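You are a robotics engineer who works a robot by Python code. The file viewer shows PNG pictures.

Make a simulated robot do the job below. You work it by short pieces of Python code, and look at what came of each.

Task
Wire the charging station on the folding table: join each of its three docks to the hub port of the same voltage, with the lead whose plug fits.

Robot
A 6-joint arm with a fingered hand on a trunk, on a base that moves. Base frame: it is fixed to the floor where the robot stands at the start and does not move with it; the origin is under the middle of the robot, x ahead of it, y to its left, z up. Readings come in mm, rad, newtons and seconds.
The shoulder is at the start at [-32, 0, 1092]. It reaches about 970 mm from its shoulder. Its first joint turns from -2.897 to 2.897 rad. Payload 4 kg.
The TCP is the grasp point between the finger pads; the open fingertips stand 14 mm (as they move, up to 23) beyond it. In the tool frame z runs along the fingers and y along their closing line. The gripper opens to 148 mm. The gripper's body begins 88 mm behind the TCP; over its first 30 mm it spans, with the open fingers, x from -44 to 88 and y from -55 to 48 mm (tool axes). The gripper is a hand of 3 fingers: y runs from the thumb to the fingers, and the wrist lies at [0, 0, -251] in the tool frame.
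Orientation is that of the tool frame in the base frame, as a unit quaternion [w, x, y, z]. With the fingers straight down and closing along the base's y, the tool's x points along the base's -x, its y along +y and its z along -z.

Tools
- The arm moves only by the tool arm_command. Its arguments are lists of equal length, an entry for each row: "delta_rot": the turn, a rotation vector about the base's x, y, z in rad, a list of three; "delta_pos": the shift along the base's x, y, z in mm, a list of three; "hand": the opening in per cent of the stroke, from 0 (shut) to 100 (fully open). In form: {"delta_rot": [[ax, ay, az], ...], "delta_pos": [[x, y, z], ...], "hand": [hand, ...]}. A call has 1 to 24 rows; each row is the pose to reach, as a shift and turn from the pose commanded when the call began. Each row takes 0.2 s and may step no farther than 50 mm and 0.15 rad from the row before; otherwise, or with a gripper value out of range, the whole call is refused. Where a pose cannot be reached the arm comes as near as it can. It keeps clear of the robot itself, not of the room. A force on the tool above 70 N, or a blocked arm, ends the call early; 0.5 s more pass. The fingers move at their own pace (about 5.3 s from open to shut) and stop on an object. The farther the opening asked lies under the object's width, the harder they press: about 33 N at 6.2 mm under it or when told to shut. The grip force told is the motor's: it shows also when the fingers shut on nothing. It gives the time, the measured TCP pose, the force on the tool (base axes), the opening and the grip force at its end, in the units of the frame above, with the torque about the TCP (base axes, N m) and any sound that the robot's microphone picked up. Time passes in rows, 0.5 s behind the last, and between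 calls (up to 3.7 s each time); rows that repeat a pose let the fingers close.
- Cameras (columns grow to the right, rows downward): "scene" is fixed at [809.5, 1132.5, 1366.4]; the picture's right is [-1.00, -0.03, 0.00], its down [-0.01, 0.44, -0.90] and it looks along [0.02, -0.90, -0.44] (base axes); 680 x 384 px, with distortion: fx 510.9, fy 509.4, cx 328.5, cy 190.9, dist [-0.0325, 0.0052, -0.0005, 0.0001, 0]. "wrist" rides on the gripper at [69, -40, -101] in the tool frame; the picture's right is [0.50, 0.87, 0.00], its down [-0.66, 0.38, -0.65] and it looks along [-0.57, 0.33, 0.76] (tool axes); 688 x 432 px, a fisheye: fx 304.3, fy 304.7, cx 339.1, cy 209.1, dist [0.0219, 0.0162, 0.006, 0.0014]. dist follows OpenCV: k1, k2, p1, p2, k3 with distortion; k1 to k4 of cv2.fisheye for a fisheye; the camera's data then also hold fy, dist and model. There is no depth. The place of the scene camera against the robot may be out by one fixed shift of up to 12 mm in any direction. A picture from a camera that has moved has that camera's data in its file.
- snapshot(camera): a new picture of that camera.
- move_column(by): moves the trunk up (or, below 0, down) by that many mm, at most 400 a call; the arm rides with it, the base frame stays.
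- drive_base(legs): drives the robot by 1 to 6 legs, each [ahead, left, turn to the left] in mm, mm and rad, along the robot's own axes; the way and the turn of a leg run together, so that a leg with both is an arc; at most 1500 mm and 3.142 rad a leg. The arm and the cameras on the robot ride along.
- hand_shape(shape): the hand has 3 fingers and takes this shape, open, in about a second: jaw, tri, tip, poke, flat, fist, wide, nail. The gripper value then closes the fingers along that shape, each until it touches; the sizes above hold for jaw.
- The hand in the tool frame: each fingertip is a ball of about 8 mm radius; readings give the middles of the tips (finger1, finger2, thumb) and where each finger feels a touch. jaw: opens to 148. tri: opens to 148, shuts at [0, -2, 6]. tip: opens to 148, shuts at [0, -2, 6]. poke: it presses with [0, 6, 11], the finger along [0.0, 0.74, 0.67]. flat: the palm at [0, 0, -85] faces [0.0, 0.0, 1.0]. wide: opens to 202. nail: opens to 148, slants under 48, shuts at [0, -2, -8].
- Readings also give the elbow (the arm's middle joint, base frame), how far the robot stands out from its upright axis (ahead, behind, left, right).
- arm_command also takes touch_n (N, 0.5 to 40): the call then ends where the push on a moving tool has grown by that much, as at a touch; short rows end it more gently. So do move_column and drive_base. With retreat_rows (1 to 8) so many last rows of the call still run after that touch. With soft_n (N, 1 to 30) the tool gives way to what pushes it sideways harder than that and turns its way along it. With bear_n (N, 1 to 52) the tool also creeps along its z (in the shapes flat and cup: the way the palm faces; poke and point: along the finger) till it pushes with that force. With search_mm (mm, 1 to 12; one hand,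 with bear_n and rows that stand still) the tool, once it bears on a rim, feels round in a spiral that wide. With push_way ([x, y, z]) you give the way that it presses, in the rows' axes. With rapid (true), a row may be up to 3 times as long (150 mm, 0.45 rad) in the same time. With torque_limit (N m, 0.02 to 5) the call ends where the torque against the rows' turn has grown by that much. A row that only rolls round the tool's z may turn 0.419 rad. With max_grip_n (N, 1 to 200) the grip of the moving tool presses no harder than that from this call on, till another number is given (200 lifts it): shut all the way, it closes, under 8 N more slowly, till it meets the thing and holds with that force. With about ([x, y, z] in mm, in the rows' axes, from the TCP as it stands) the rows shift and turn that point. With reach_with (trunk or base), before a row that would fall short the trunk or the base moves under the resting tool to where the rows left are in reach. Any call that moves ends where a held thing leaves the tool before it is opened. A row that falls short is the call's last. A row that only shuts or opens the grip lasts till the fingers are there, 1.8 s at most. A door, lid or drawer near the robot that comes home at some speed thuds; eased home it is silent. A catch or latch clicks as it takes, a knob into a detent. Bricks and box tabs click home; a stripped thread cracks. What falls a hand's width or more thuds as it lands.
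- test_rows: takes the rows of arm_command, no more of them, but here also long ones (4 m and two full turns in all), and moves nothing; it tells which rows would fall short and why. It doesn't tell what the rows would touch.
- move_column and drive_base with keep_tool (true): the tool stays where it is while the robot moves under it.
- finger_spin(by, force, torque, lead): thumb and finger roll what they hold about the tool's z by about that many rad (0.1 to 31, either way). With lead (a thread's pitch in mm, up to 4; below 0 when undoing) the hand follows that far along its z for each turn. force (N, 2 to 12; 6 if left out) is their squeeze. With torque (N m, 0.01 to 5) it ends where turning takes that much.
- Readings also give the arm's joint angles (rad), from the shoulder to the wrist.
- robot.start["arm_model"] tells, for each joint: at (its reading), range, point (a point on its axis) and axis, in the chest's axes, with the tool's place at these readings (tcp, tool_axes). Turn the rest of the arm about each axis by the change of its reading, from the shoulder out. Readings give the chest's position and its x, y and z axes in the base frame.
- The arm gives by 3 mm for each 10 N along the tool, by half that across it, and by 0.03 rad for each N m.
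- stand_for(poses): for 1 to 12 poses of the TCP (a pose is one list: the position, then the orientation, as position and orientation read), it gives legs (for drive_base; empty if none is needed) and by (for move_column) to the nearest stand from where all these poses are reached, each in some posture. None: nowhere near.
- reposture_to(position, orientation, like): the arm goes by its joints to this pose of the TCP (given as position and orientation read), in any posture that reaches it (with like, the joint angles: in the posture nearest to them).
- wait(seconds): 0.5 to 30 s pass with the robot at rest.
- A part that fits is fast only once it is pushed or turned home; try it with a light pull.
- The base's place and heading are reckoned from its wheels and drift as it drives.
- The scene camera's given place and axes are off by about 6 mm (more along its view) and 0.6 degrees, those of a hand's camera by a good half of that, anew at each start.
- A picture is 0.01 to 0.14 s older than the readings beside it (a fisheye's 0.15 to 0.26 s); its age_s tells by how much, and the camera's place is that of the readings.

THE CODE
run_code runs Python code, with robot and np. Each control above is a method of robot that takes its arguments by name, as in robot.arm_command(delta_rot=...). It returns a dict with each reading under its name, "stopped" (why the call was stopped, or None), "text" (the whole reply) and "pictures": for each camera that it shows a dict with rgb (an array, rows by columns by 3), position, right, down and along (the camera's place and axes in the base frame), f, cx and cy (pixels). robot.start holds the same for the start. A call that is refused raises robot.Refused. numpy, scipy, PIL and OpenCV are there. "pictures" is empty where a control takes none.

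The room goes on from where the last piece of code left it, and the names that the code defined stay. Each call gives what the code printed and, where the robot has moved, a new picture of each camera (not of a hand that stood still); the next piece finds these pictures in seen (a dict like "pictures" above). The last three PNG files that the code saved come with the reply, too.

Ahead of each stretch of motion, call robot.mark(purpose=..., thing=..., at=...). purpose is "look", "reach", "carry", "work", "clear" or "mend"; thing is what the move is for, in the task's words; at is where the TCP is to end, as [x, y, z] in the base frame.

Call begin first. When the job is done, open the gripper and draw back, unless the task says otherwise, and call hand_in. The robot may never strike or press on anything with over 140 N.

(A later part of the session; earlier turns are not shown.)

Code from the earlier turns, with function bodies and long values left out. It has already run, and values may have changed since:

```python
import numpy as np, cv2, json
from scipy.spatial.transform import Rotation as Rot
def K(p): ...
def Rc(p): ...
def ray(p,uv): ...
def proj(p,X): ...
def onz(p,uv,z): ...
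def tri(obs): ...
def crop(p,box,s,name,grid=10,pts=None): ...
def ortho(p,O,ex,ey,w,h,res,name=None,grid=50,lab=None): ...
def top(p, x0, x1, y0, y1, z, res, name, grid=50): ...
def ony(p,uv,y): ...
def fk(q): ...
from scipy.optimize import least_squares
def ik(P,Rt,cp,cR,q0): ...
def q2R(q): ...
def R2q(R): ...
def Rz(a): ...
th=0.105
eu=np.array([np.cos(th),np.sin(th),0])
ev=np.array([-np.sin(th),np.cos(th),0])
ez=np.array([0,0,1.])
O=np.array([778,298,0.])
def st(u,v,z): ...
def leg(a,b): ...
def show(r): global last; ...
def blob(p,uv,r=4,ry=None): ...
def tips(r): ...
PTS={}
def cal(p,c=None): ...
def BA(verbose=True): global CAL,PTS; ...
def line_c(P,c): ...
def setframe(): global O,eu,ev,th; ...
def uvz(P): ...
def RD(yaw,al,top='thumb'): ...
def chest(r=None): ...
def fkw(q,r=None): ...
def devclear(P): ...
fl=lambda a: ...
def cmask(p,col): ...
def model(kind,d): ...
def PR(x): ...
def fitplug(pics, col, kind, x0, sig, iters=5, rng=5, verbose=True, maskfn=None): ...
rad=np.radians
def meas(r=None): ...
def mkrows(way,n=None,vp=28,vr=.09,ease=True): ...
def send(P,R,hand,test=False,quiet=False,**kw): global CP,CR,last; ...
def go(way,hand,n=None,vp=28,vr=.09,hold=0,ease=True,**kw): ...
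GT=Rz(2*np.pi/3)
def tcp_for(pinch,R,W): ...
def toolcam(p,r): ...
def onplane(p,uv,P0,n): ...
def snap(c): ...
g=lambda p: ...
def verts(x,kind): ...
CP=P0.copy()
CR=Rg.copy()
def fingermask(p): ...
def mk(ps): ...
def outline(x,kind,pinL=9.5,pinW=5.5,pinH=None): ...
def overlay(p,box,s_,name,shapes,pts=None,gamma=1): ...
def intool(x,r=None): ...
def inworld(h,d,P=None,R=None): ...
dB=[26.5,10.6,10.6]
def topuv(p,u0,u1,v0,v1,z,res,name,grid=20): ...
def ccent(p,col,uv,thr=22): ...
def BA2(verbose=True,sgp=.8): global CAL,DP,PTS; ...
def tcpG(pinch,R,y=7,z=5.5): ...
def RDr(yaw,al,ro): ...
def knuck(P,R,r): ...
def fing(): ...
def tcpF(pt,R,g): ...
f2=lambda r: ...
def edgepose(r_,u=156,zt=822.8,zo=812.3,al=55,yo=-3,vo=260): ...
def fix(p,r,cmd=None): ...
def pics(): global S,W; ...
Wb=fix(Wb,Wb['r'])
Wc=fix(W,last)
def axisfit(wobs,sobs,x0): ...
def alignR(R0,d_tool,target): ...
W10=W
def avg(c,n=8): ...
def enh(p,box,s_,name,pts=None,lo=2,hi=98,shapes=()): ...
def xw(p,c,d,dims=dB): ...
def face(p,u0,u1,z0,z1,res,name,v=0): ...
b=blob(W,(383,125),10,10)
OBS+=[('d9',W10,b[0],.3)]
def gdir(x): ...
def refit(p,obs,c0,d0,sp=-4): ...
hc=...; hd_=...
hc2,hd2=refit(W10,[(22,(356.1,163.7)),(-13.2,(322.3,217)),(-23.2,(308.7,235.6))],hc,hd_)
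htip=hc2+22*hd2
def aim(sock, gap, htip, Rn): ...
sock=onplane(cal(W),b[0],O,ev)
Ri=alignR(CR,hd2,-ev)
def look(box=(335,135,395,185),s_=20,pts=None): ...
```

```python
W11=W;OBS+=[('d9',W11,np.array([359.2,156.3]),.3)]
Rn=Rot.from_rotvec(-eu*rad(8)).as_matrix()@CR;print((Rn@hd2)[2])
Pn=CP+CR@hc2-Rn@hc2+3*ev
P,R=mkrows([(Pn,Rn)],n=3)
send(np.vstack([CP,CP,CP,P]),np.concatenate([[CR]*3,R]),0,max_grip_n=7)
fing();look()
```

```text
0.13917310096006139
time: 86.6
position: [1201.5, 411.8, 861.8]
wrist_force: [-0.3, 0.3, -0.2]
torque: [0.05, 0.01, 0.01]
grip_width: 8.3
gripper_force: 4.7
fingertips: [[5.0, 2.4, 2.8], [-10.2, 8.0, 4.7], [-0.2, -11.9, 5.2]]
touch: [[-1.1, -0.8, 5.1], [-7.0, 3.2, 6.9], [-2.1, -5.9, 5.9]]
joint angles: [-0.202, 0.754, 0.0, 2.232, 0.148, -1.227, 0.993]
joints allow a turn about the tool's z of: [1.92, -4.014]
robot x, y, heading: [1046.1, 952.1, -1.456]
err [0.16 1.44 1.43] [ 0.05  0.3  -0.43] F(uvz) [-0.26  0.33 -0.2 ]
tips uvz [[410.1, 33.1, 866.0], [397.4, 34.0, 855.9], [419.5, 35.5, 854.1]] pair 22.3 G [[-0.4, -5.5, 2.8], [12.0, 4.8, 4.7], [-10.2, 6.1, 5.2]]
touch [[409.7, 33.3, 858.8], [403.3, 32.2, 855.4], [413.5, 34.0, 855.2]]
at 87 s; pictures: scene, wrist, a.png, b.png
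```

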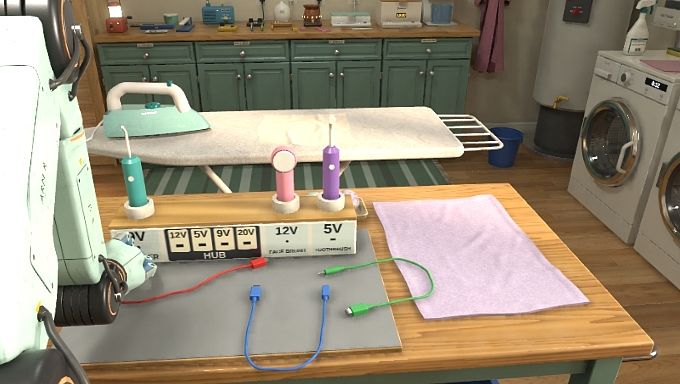

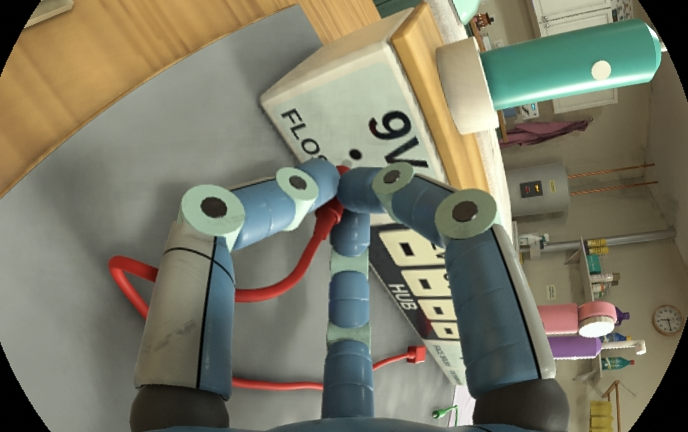

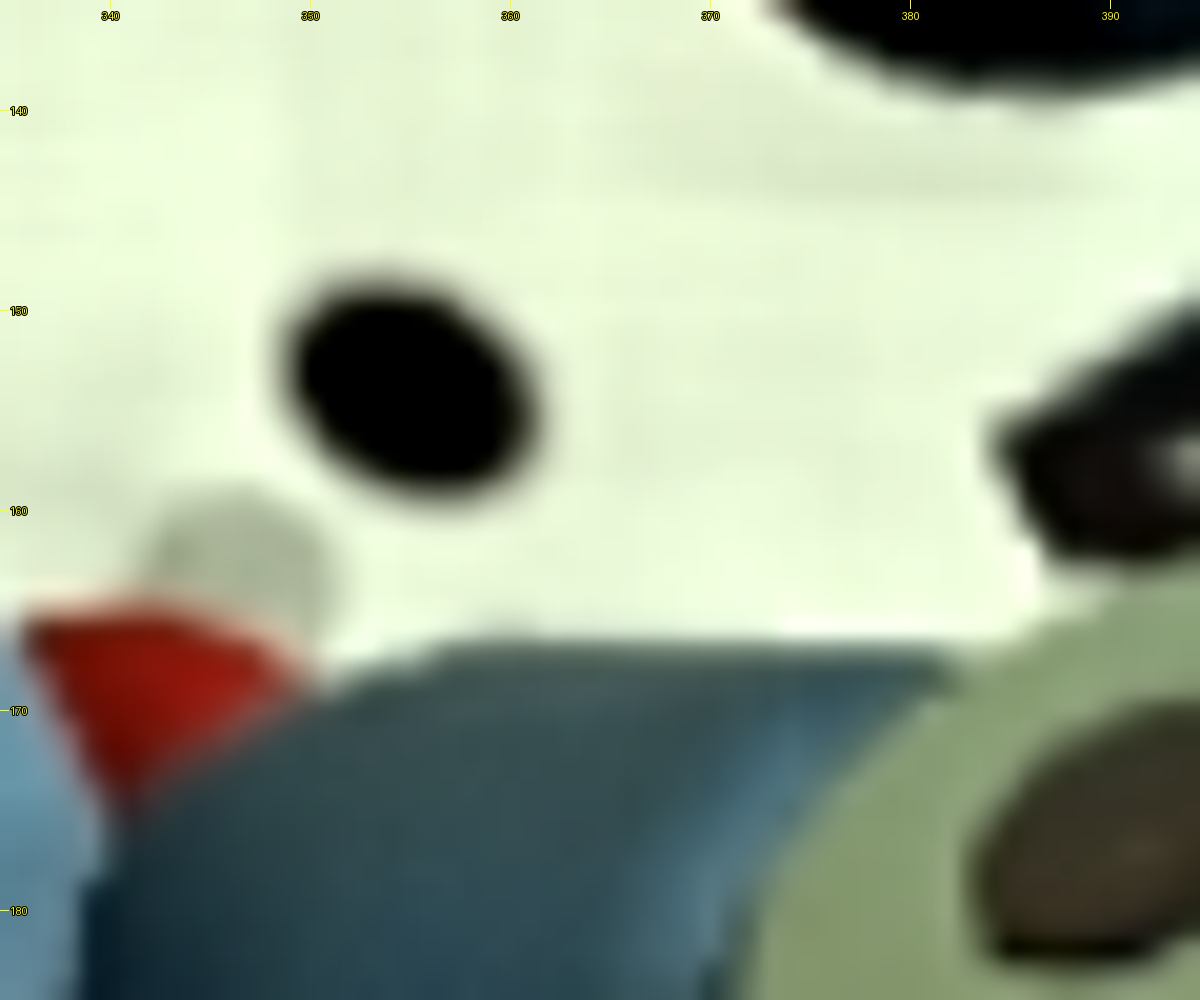

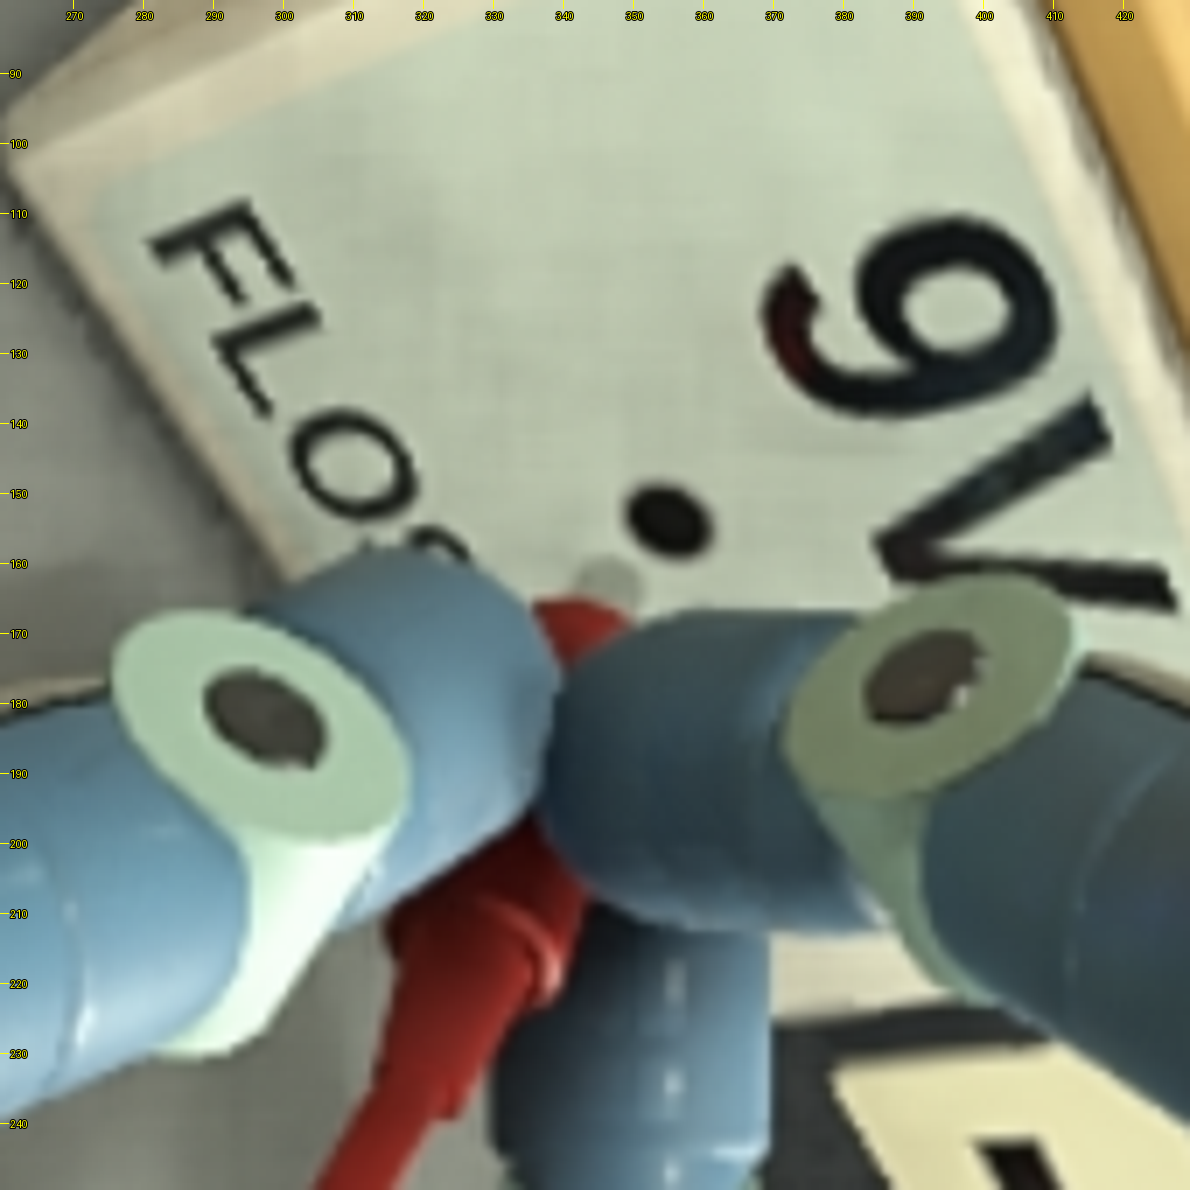

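```python
W12=W;OBS+=[('d9',W12,np.array([355.1,154.]),.3)]
r=BA2(False);setframe();print(th,O,PTS['d9'],DP[-3:])
hc3,hd3=refit(W12,[(22,(346.3,163.3)),(-13.2,(327,216.5)),(-23.2,(318.7,235.7))],hc2,hd2)
htip=hc3+22*hd3;sock=onplane(cal(W),(355.1,154),O,ev);print(uvz(W['P']+W['R']@htip),uvz(PTS['d9']),np.array([eu,ev,ez])@W['R']@hd3,uvz(sock))
enh(W,(290,140,380,250),11,'b.png',shapes=outline(xw(W,hc3,hd3),'cyl',8.7),pts=[W['P']+W['R']@(hc3-23.2*hd3)])
```

```text
cal [ 8.47 33.   -1.27] [ 1.85 -2.31  9.41] [-2.07 -1.77  5.79] [-0.37 -0.13  5.9 ] sd [0.6  0.64 0.82] [2.94 3.13 3.36] rms 0.5918531236668183
big []
0.11354021577311983 [799.13 328.08   0.  ] [1204.02  374.25  853.33] [[ 0.01  0.42 -0.71  0.37 -0.09 -0.06]
 [-0.65  0.08  0.21 -0.06  0.19 -0.22]
 [ 0.19 -0.14  0.12 -0.09 -0.03  0.11]]
shift [ 0.04 -0.34  0.14] yaw,alpha [ 1.81 74.1 ] [ 0.2  0.  -1.2  0.3  0.4  0.   0.7  0.5  0.3 -0.5  2.1]
[408.72   9.66 852.21] [407.51   0.   853.33] [ 0.04 -1.   -0.07] [407.22   0.   853.08]
at 87 s; pictures: b.png
```

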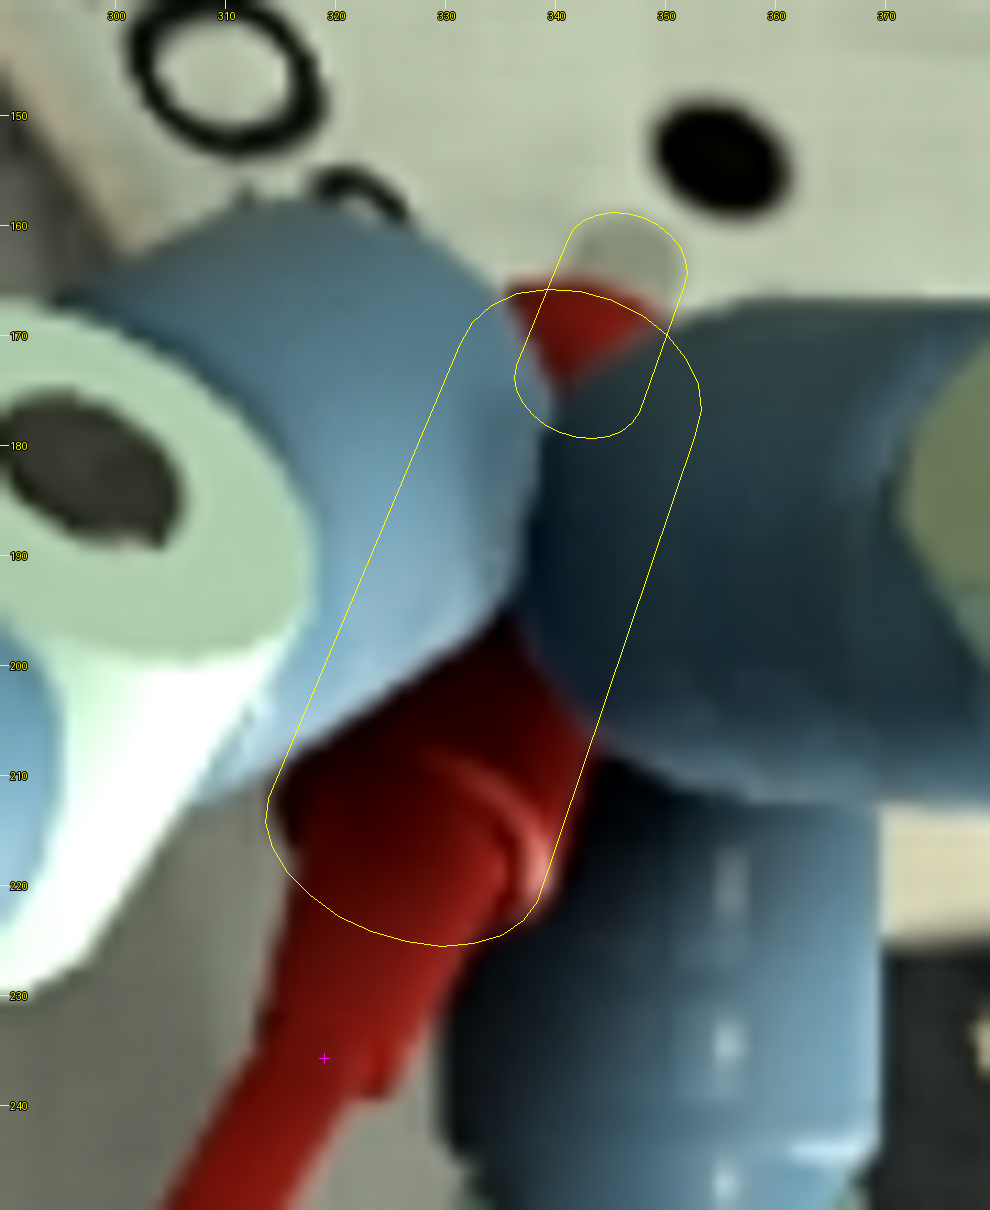

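```python
Ri=alignR(CR,CR.T@W['R']@hd3,-ev);go([(aim(sock,1.5,htip,Ri),Ri)],0,n=4,hold=1)
fing();look(pts=lambda:[PTS['d9'],W['P']+W['R']@htip]);print(uvz(W['P']+W['R']@htip))
```

```text
time: 87.8
position: [1201.9, 402.3, 860.7]
wrist_force: [0.5, 0.4, 0.1]
torque: [0.05, -0.06, -0.01]
grip_width: 8.2
gripper_force: 5.5
fingertips: [[5.4, 2.1, 2.5], [-10.2, 8.0, 4.7], [0.6, -10.6, 5.4]]
touch: [[-1.5, -0.7, 3.8], [-7.0, 3.4, 5.7], [-1.7, -5.8, 5.5]]
joint angles: [-0.218, 0.806, 0.0, 2.199, 0.194, -1.319, 0.993]
joints allow a turn about the tool's z of: [1.92, -4.014]
robot x, y, heading: [1046.1, 952.1, -1.456]
err [ 0.12 -0.46  1.41] [-0.01  0.08 -0.1 ] F(uvz) [0.54 0.34 0.1 ]
tips uvz [[409.7, 24.2, 865.5], [396.5, 24.5, 855.0], [418.1, 24.6, 854.4]] pair 21.5 G [[-0.9, -5.7, 2.5], [12.0, 4.8, 4.7], [-9.5, 4.8, 5.4]]
touch [[408.5, 24.9, 858.1], [402.2, 23.6, 855.1], [412.8, 24.2, 854.9]]
[407.35  -0.02 853.21]
at 88 s; pictures: scene, wrist, a.png, b.png
```

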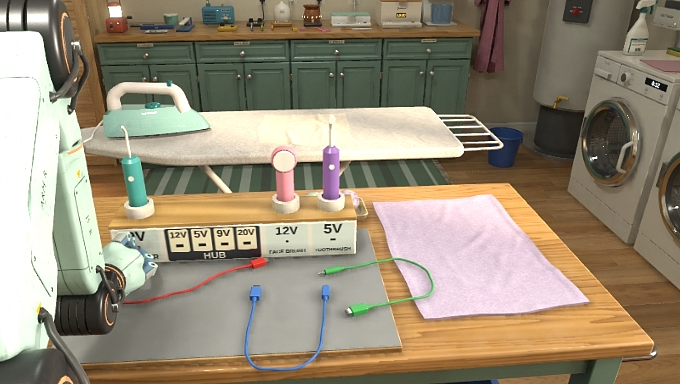

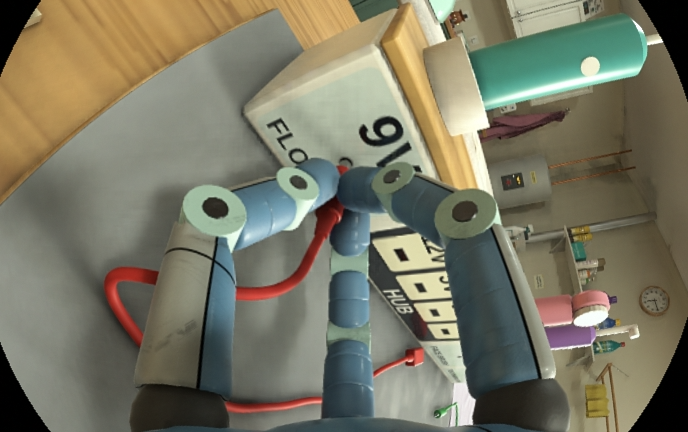

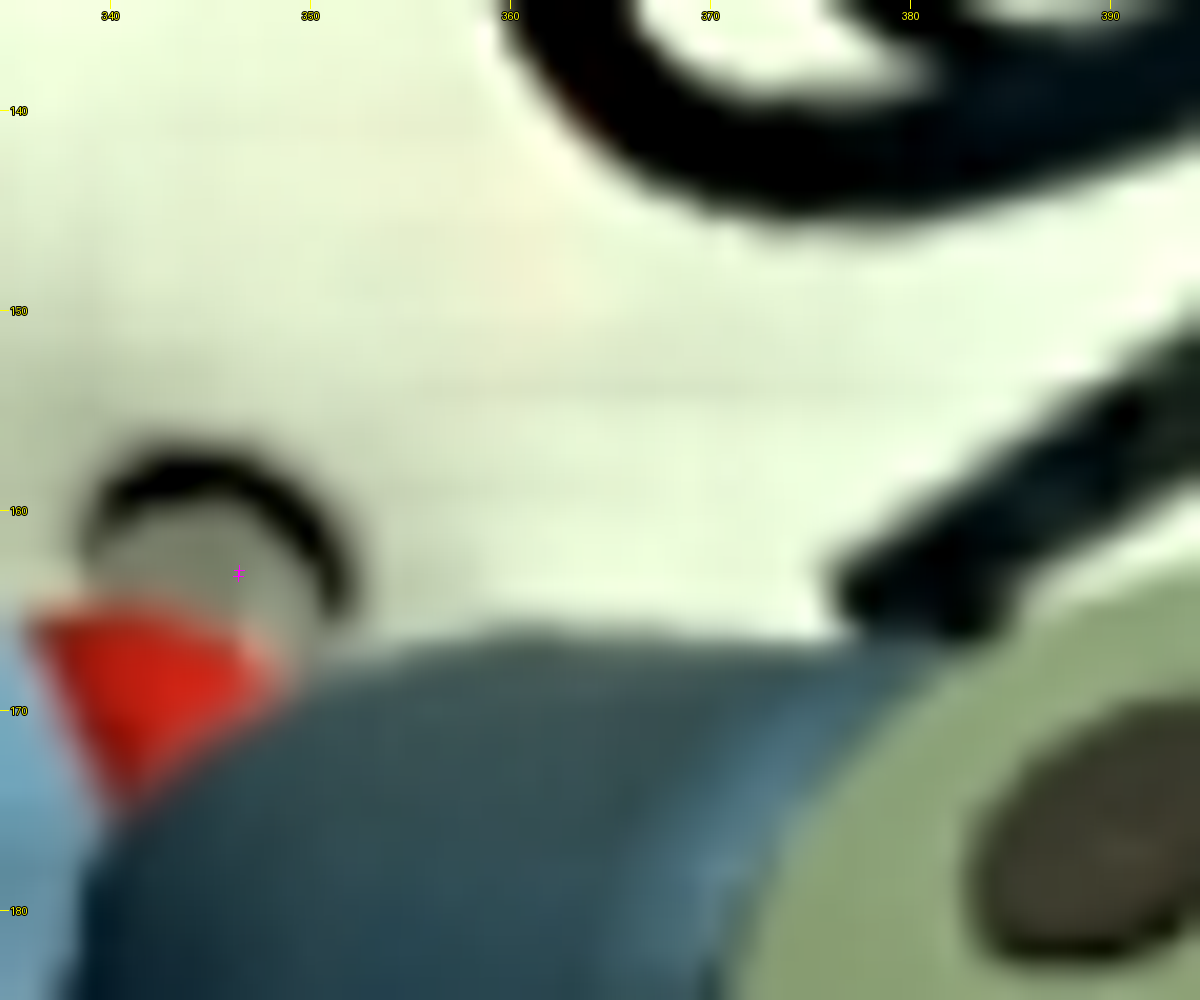

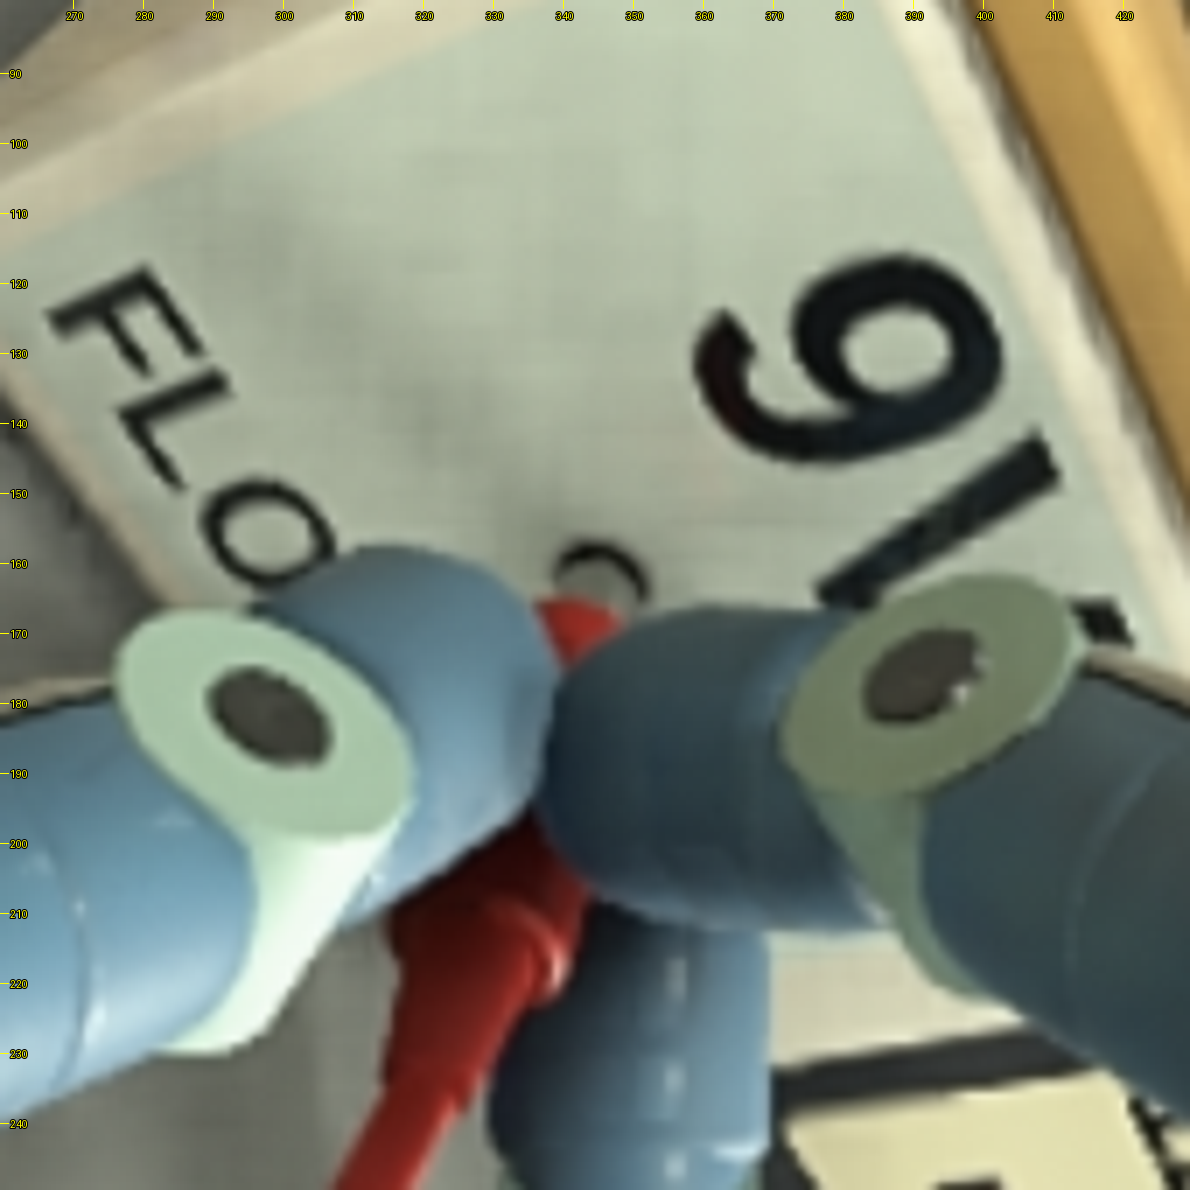

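```python
robot.mark(purpose='work',thing='red lead, round plug, into the 9V dock',at=fl(CP-10*ev))
Pmouth=CP.copy()
go([(CP-12*ev,CR)],0,n=8,ease=False,touch_n=6,max_grip_n=9)
fing();look();print(uvz(W['P']+W['R']@htip))
```

```text
time: 89.7
position: [1201.6, 396.8, 860.4]
wrist_force: [0.3, -1.0, 3.0]
torque: [-0.04, -0.02, 0.03]
grip_width: 6.9
gripper_force: 9.4
fingertips: [[2.1, 0.6, 2.0], [-5.9, 7.8, 4.7], [0.0, -9.0, 5.1]]
joint angles: [-0.215, 0.81, 0.0, 2.182, 0.192, -1.309, 0.991]
joints allow a turn about the tool's z of: [1.92, -4.014]
robot x, y, heading: [1046.1, 952.0, -1.456]
stopped in row 7: the force on the tool changed by as much as was asked; the commanded pose now lies on the row's line, as far along as the tool got
err [-1.54  5.96  1.11] [-0.17  0.09  0.  ] F(uvz) [ 0.18 -1.03  3.  ]
tips uvz [[408.3, 20.2, 861.9], [398.1, 18.1, 858.2], [415.5, 19.3, 854.5]] pair 17.8 G [[-0.5, -2.1, 2.0], [9.7, 1.2, 4.7], [-7.8, 4.5, 5.1]]
[406.7   -5.45 853.23]
at 90 s; pictures: scene, wrist, a.png, b.png
```

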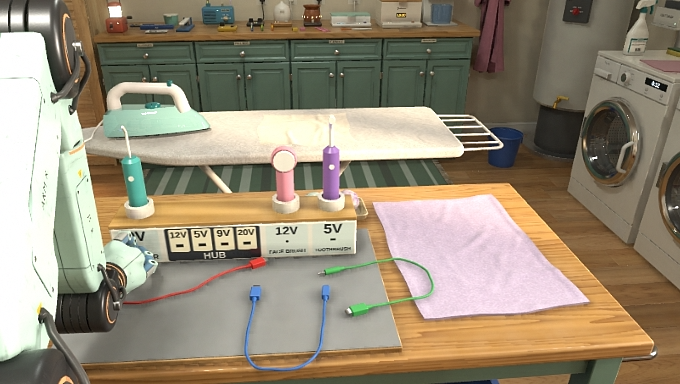

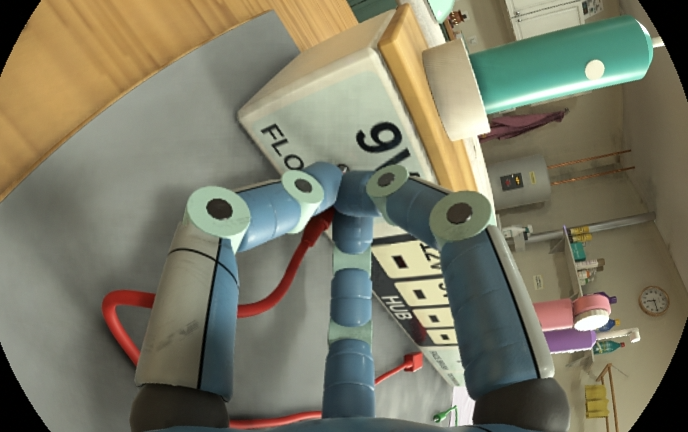

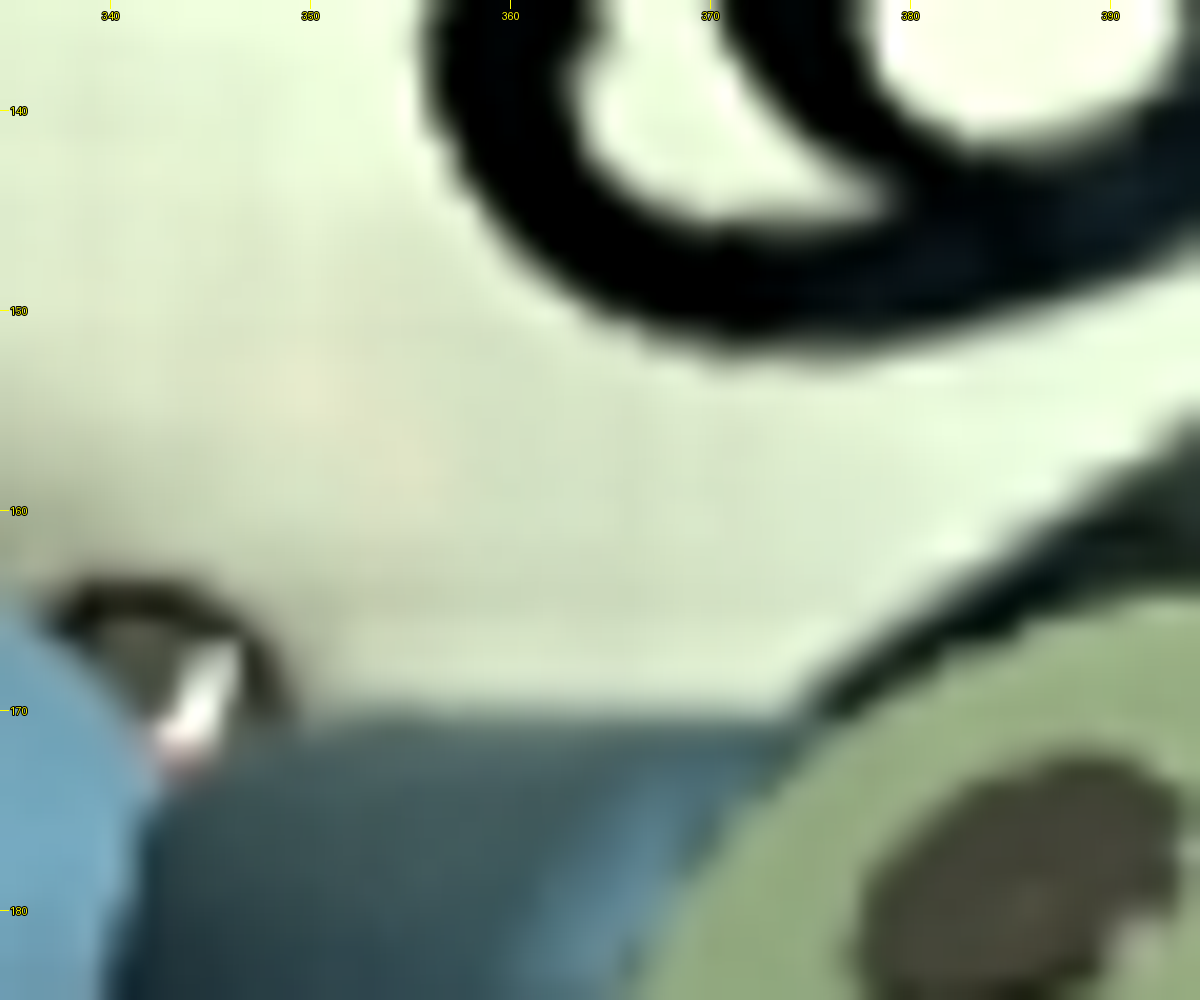

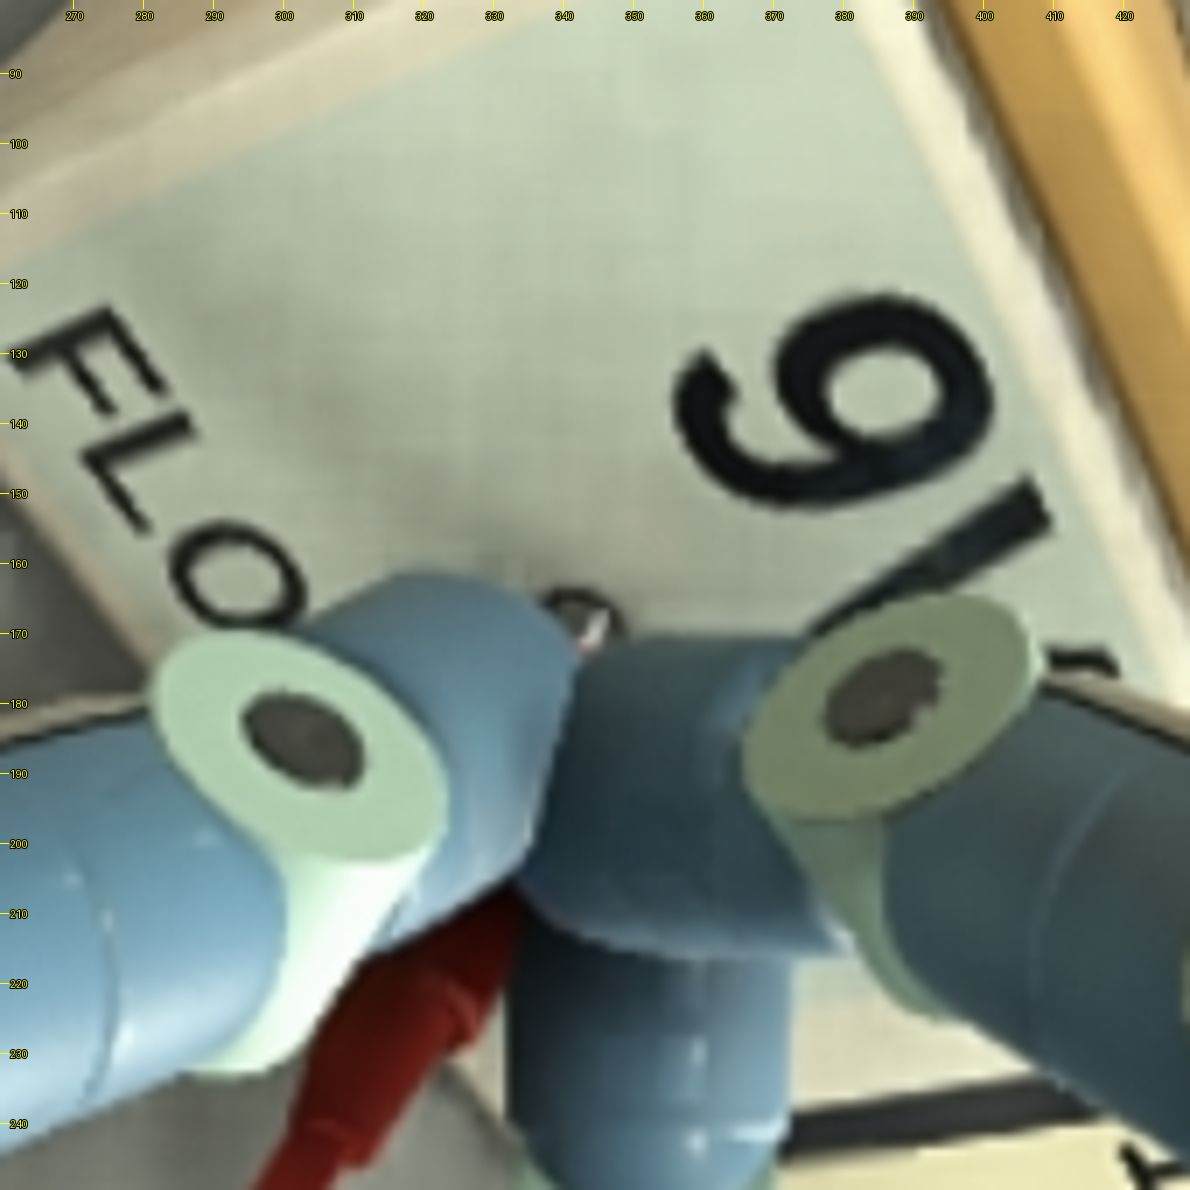

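```python
W13=W
def insock(p,uvh,obs,x0=(0,0,18)):
    sk=onplane(cal(p),uvh,O,ev)
    def D(x): return -ev*np.cos(x[0])*np.cos(x[1])+eu*np.sin(x[0])*np.cos(x[1])+ez*np.sin(x[1])
    f=lambda x:np.concatenate([(proj(cal(p),sk+(s_-x[2])*D(x))[0]-uv)/.7 for s_,uv in obs]+[[x[0]/.06]])
    r=least_squares(f,x0);x=r.x;print('sock',uvz(sk),'yaw,pitch(up)',np.degrees(x[:2]),'centre dist',x[2].round(1),r.fun.round(1),'centre',uvz(sk-x[2]*D(x)));return sk,D(x),x[2]
sk,D,dist=insock(W,(342.3,169.5),[(-13.2,(316.7,225)),(-23.2,(305.7,243))])
xx=np.r_[sk-dist*D,np.arctan2(D[1],D[0]),-np.arcsin(D[2]),0,dB]
enh(W,(280,150,380,270),10,'b.png',shapes=outline(xx,'cyl',8.7),pts=[sk-(dist+23.2)*D],hi=60)
```

```text
sock [407.35  -0.   852.78] yaw,pitch(up) [-1.21  3.4 ] centre dist 21.6 [-1.3 -1.2  1.   1.  -0.4] centre [407.8   21.57 851.5 ]
at 90 s; pictures: b.png
```

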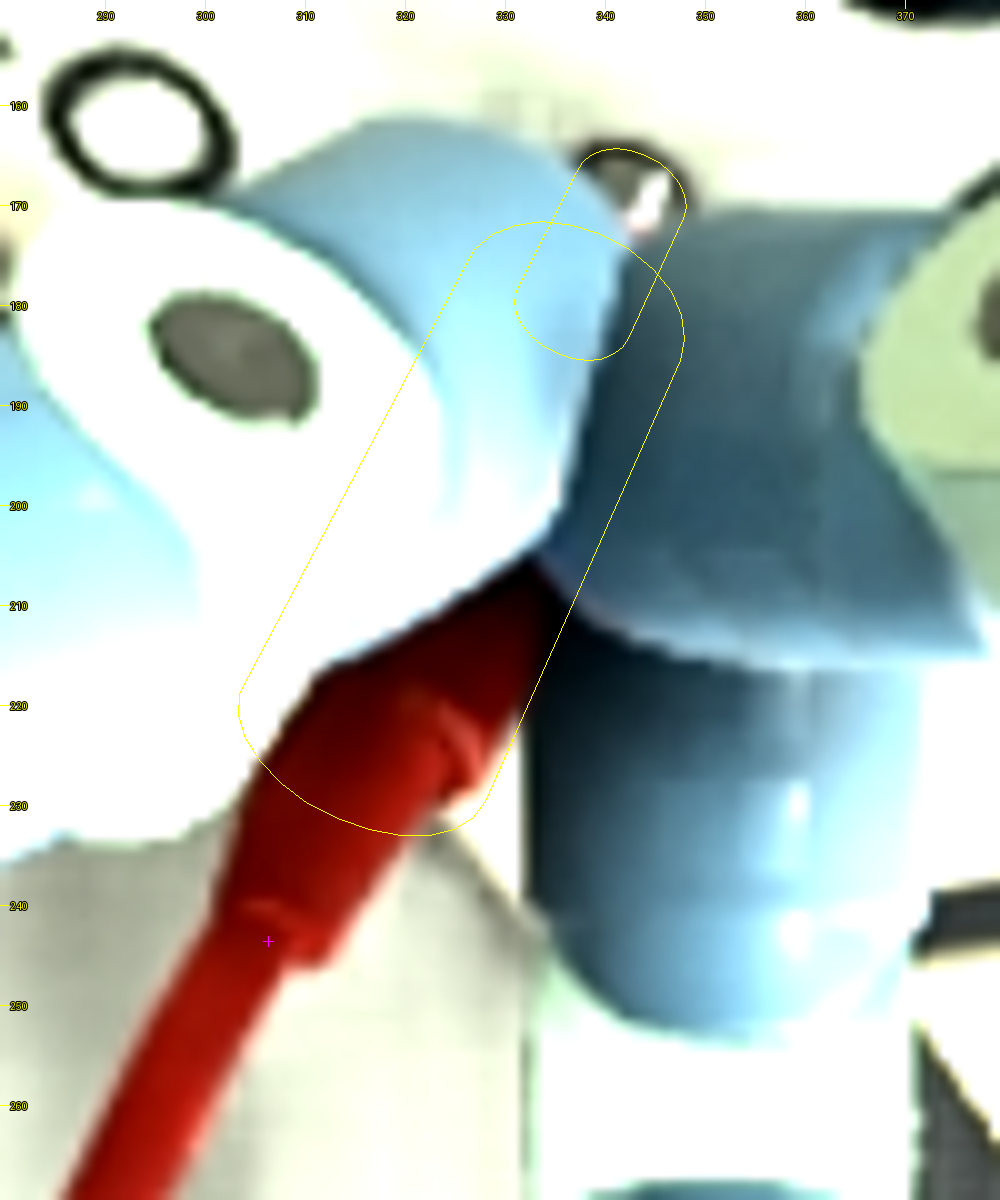

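```python
robot.mark(purpose='mend',thing='red lead, round plug: centre the grip',at=fl(st(407.4,34,854)))
Rc3=RD(th+1.5*np.pi,78,'f1')
Pc=tcpF(st(407.4,29,851.8),Rc3,[0,0,5])
P,R=mkrows([(Pc,Rc3)],n=4)
send(np.vstack([CP+ez,CP+ez,CP+ez,P]),np.concatenate([[CR]*3,R]),22)
fing();look(box=(290,140,390,260),s_=10)
```

```text
time: 91.3
position: [1200.2, 407.6, 851.3]
wrist_force: [0.2, -1.2, 1.4]
torque: [0.07, -0.03, 0.01]
grip_width: 22.4
gripper_force: 0.0
fingertips: [[16.9, 9.9, 6.3], [-17.1, 10.2, 5.8], [-0.2, -19.0, 5.9]]
joint angles: [-0.243, 0.878, 0.0, 2.185, 0.248, -1.44, 1.03]
joints allow a turn about the tool's z of: [1.92, -4.014]
robot x, y, heading: [1046.1, 952.1, -1.456]
err [ 0.13 -0.31 -1.54] [ 0.19 -0.18 -0.13] F(uvz) [ 0.06 -1.21  1.4 ]
tips uvz [[407.3, 23.3, 869.1], [390.1, 30.0, 840.5], [423.9, 29.8, 840.7]] pair 33.7 G [[0.1, -19.6, 6.3], [17.4, 9.7, 5.8], [-16.4, 9.7, 5.9]]
at 92 s; pictures: scene, wrist, a.png, b.png
```

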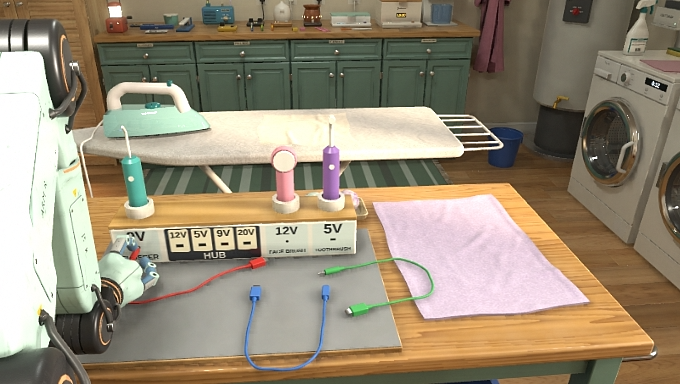

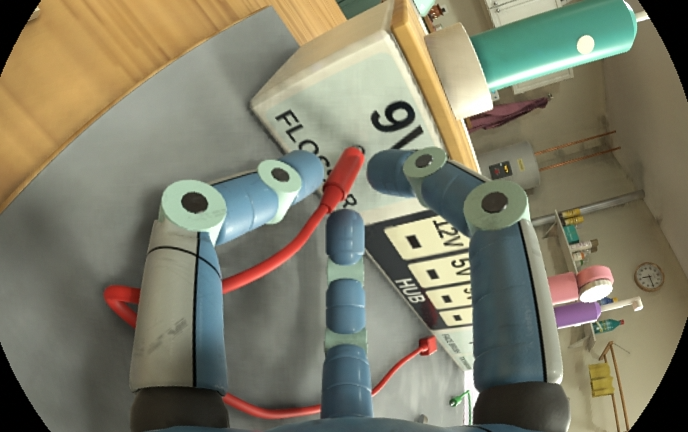

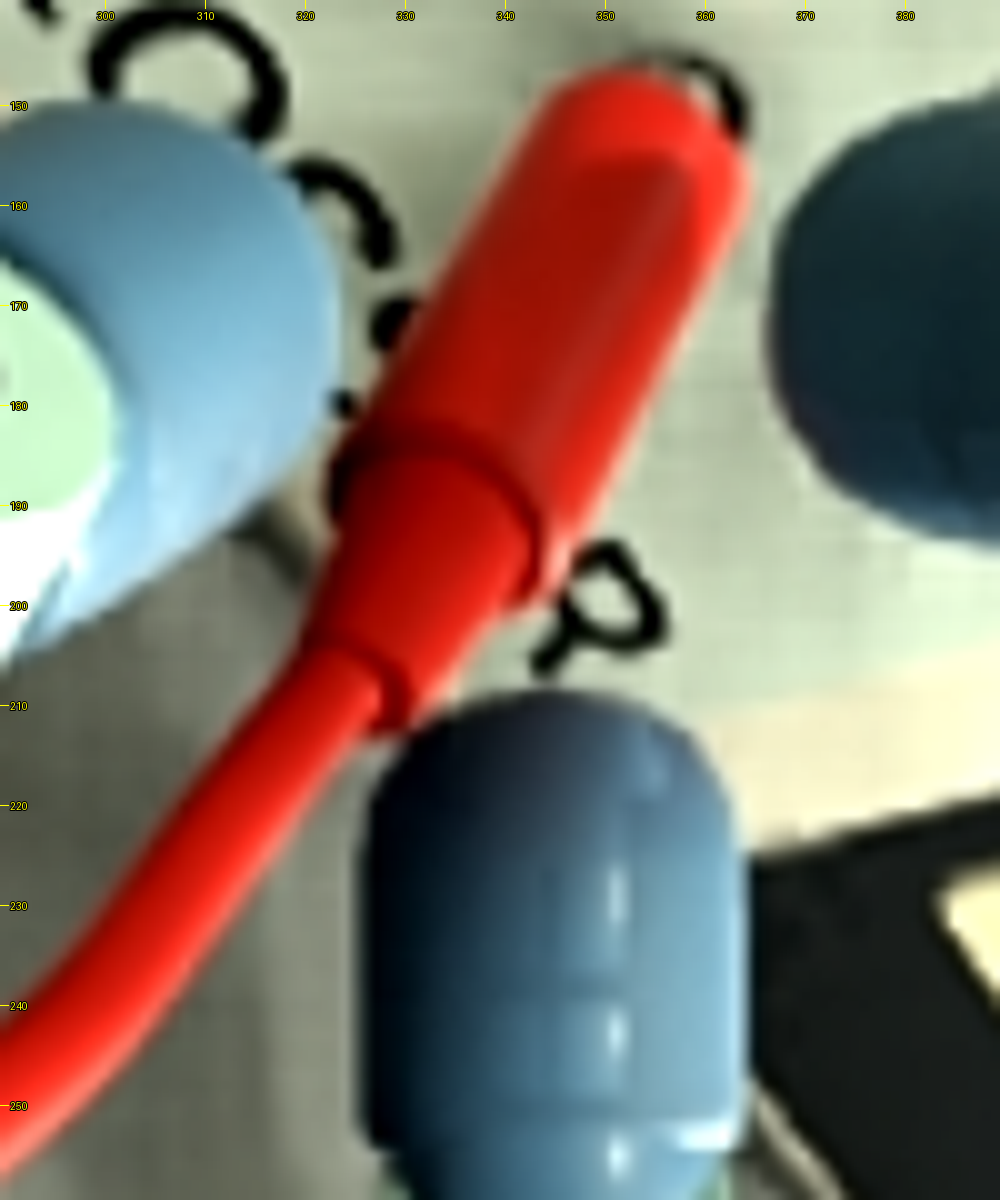

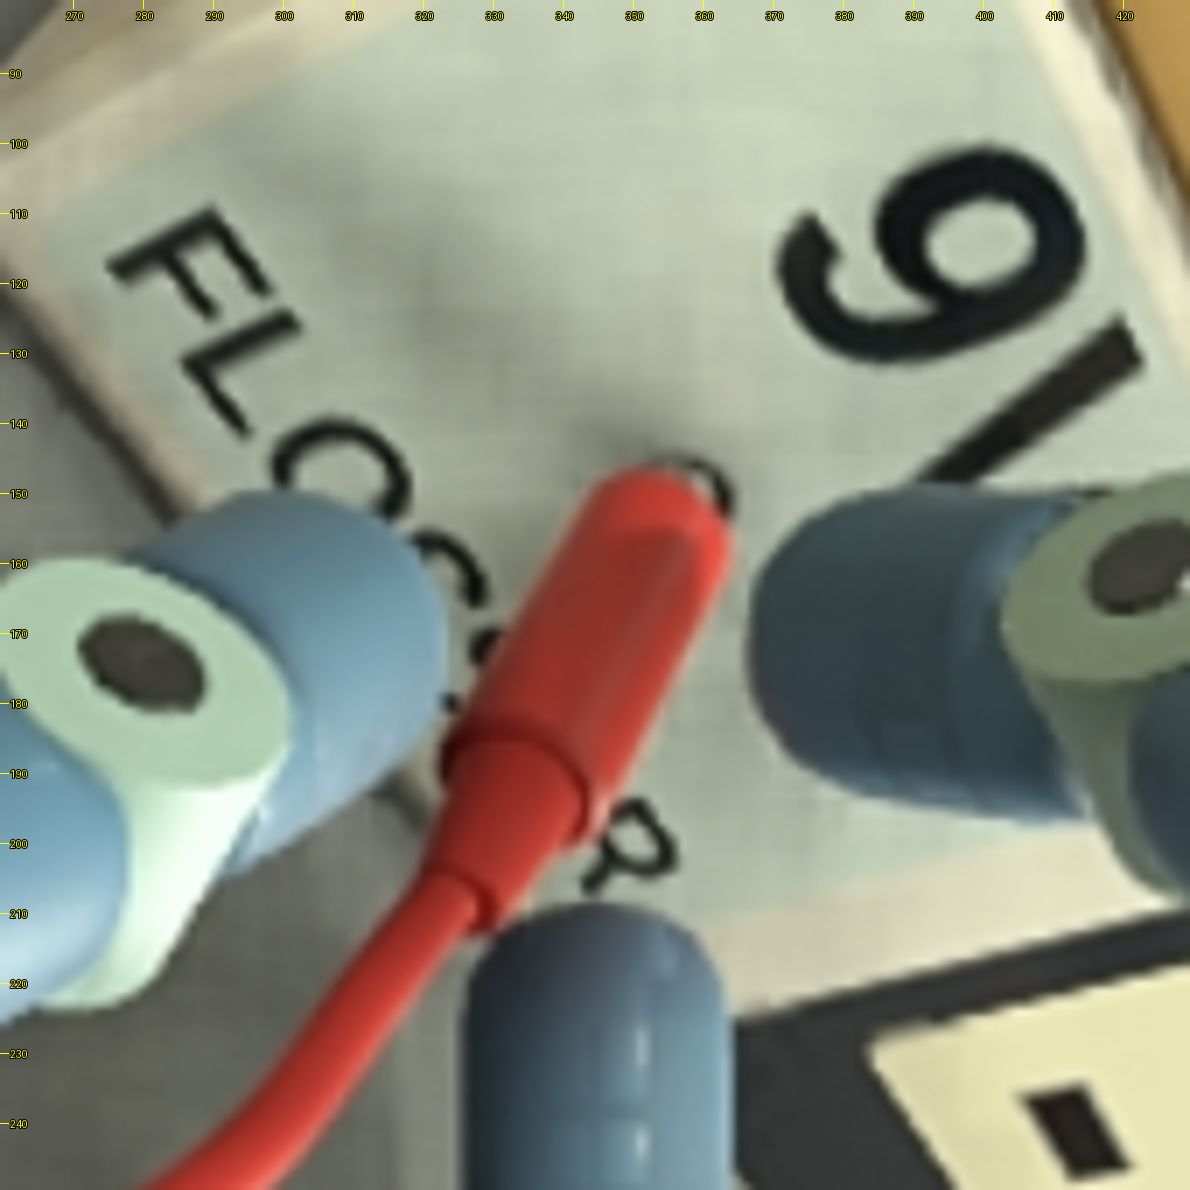

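```python
W14=W
sk,D,dist=insock(W,(358,150.3),[(13.2,(353.3,156)),(-13.2,(334.3,192)),(-23.2,(325.3,208.7))])
xx=np.r_[sk-dist*D,np.arctan2(D[1],D[0]),-np.arcsin(D[2]),0,dB]
enh(W,(300,130,380,230),11,'b.png',shapes=outline(xx,'cyl',8.7),pts=[sk-(dist+23.2)*D])
print(uvz(W['P']),uvz(CP))
```

```text
sock [407.62   0.   852.08] yaw,pitch(up) [-6.1   8.19] centre dist 18.6 [ 1.8  0.6  0.1  0.3 -0.2 -0.  -1.8] centre [409.57  18.27 849.44]
[407.79  33.79 850.97] [407.4   33.89 852.84]
at 92 s; pictures: b.png
```

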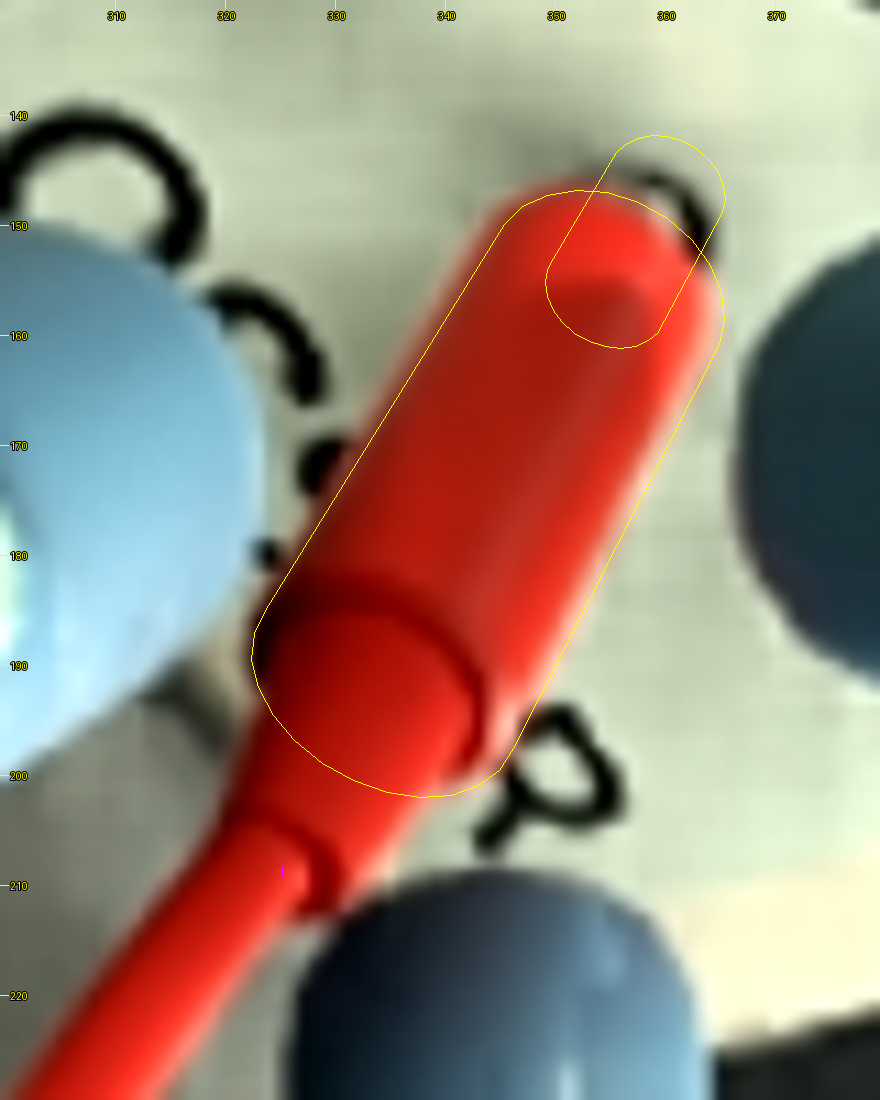

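```python
robot.mark(purpose='work',thing='red lead, round plug, into the 9V dock',at=fl(CP-9*ev))
P1=CP-2.5*ev+1.0*ez
send(np.array([P1]*7),np.array([CR]*7),0,max_grip_n=7)
fing();look(box=(290,140,390,260),s_=10);print(uvz(W['P']))
```

```text
time: 93.8
position: [1201.0, 407.0, 853.1]
wrist_force: [-0.5, 0.3, 0.5]
mean force: [-0.07, 0.01, -0.11]
torque: [0.03, -0.01, -0.02]
grip_width: 6.1
gripper_force: 5.2
fingertips: [[7.7, 4.2, 5.0], [-10.3, 6.3, 7.4], [-0.3, -12.3, 5.9]]
touch: [[2.6, 1.9, 7.2], [-5.2, 2.9, 6.0], [-2.7, -7.4, 6.2]]
joint angles: [-0.241, 0.874, 0.0, 2.182, 0.246, -1.435, 1.028]
joints allow a turn about the tool's z of: [1.92, -4.014]
robot x, y, heading: [1046.1, 952.1, -1.456]
err [ 0.65  1.58 -0.74] [ 0.11 -0.2   0.01] F(uvz) [-0.46  0.35  0.5 ]
tips uvz [[408.4, 26.2, 860.6], [397.6, 26.9, 845.9], [418.8, 28.5, 845.6]] pair 21.2 G [[-0.2, -8.8, 5.0], [10.6, 5.8, 7.4], [-10.5, 6.4, 5.9]]
touch [[407.9, 25.2, 854.7], [403.1, 27.7, 848.8], [413.3, 28.1, 845.9]]
[408.67  33.05 853.25]
at 94 s; pictures: scene, wrist, a.png, b.png
```

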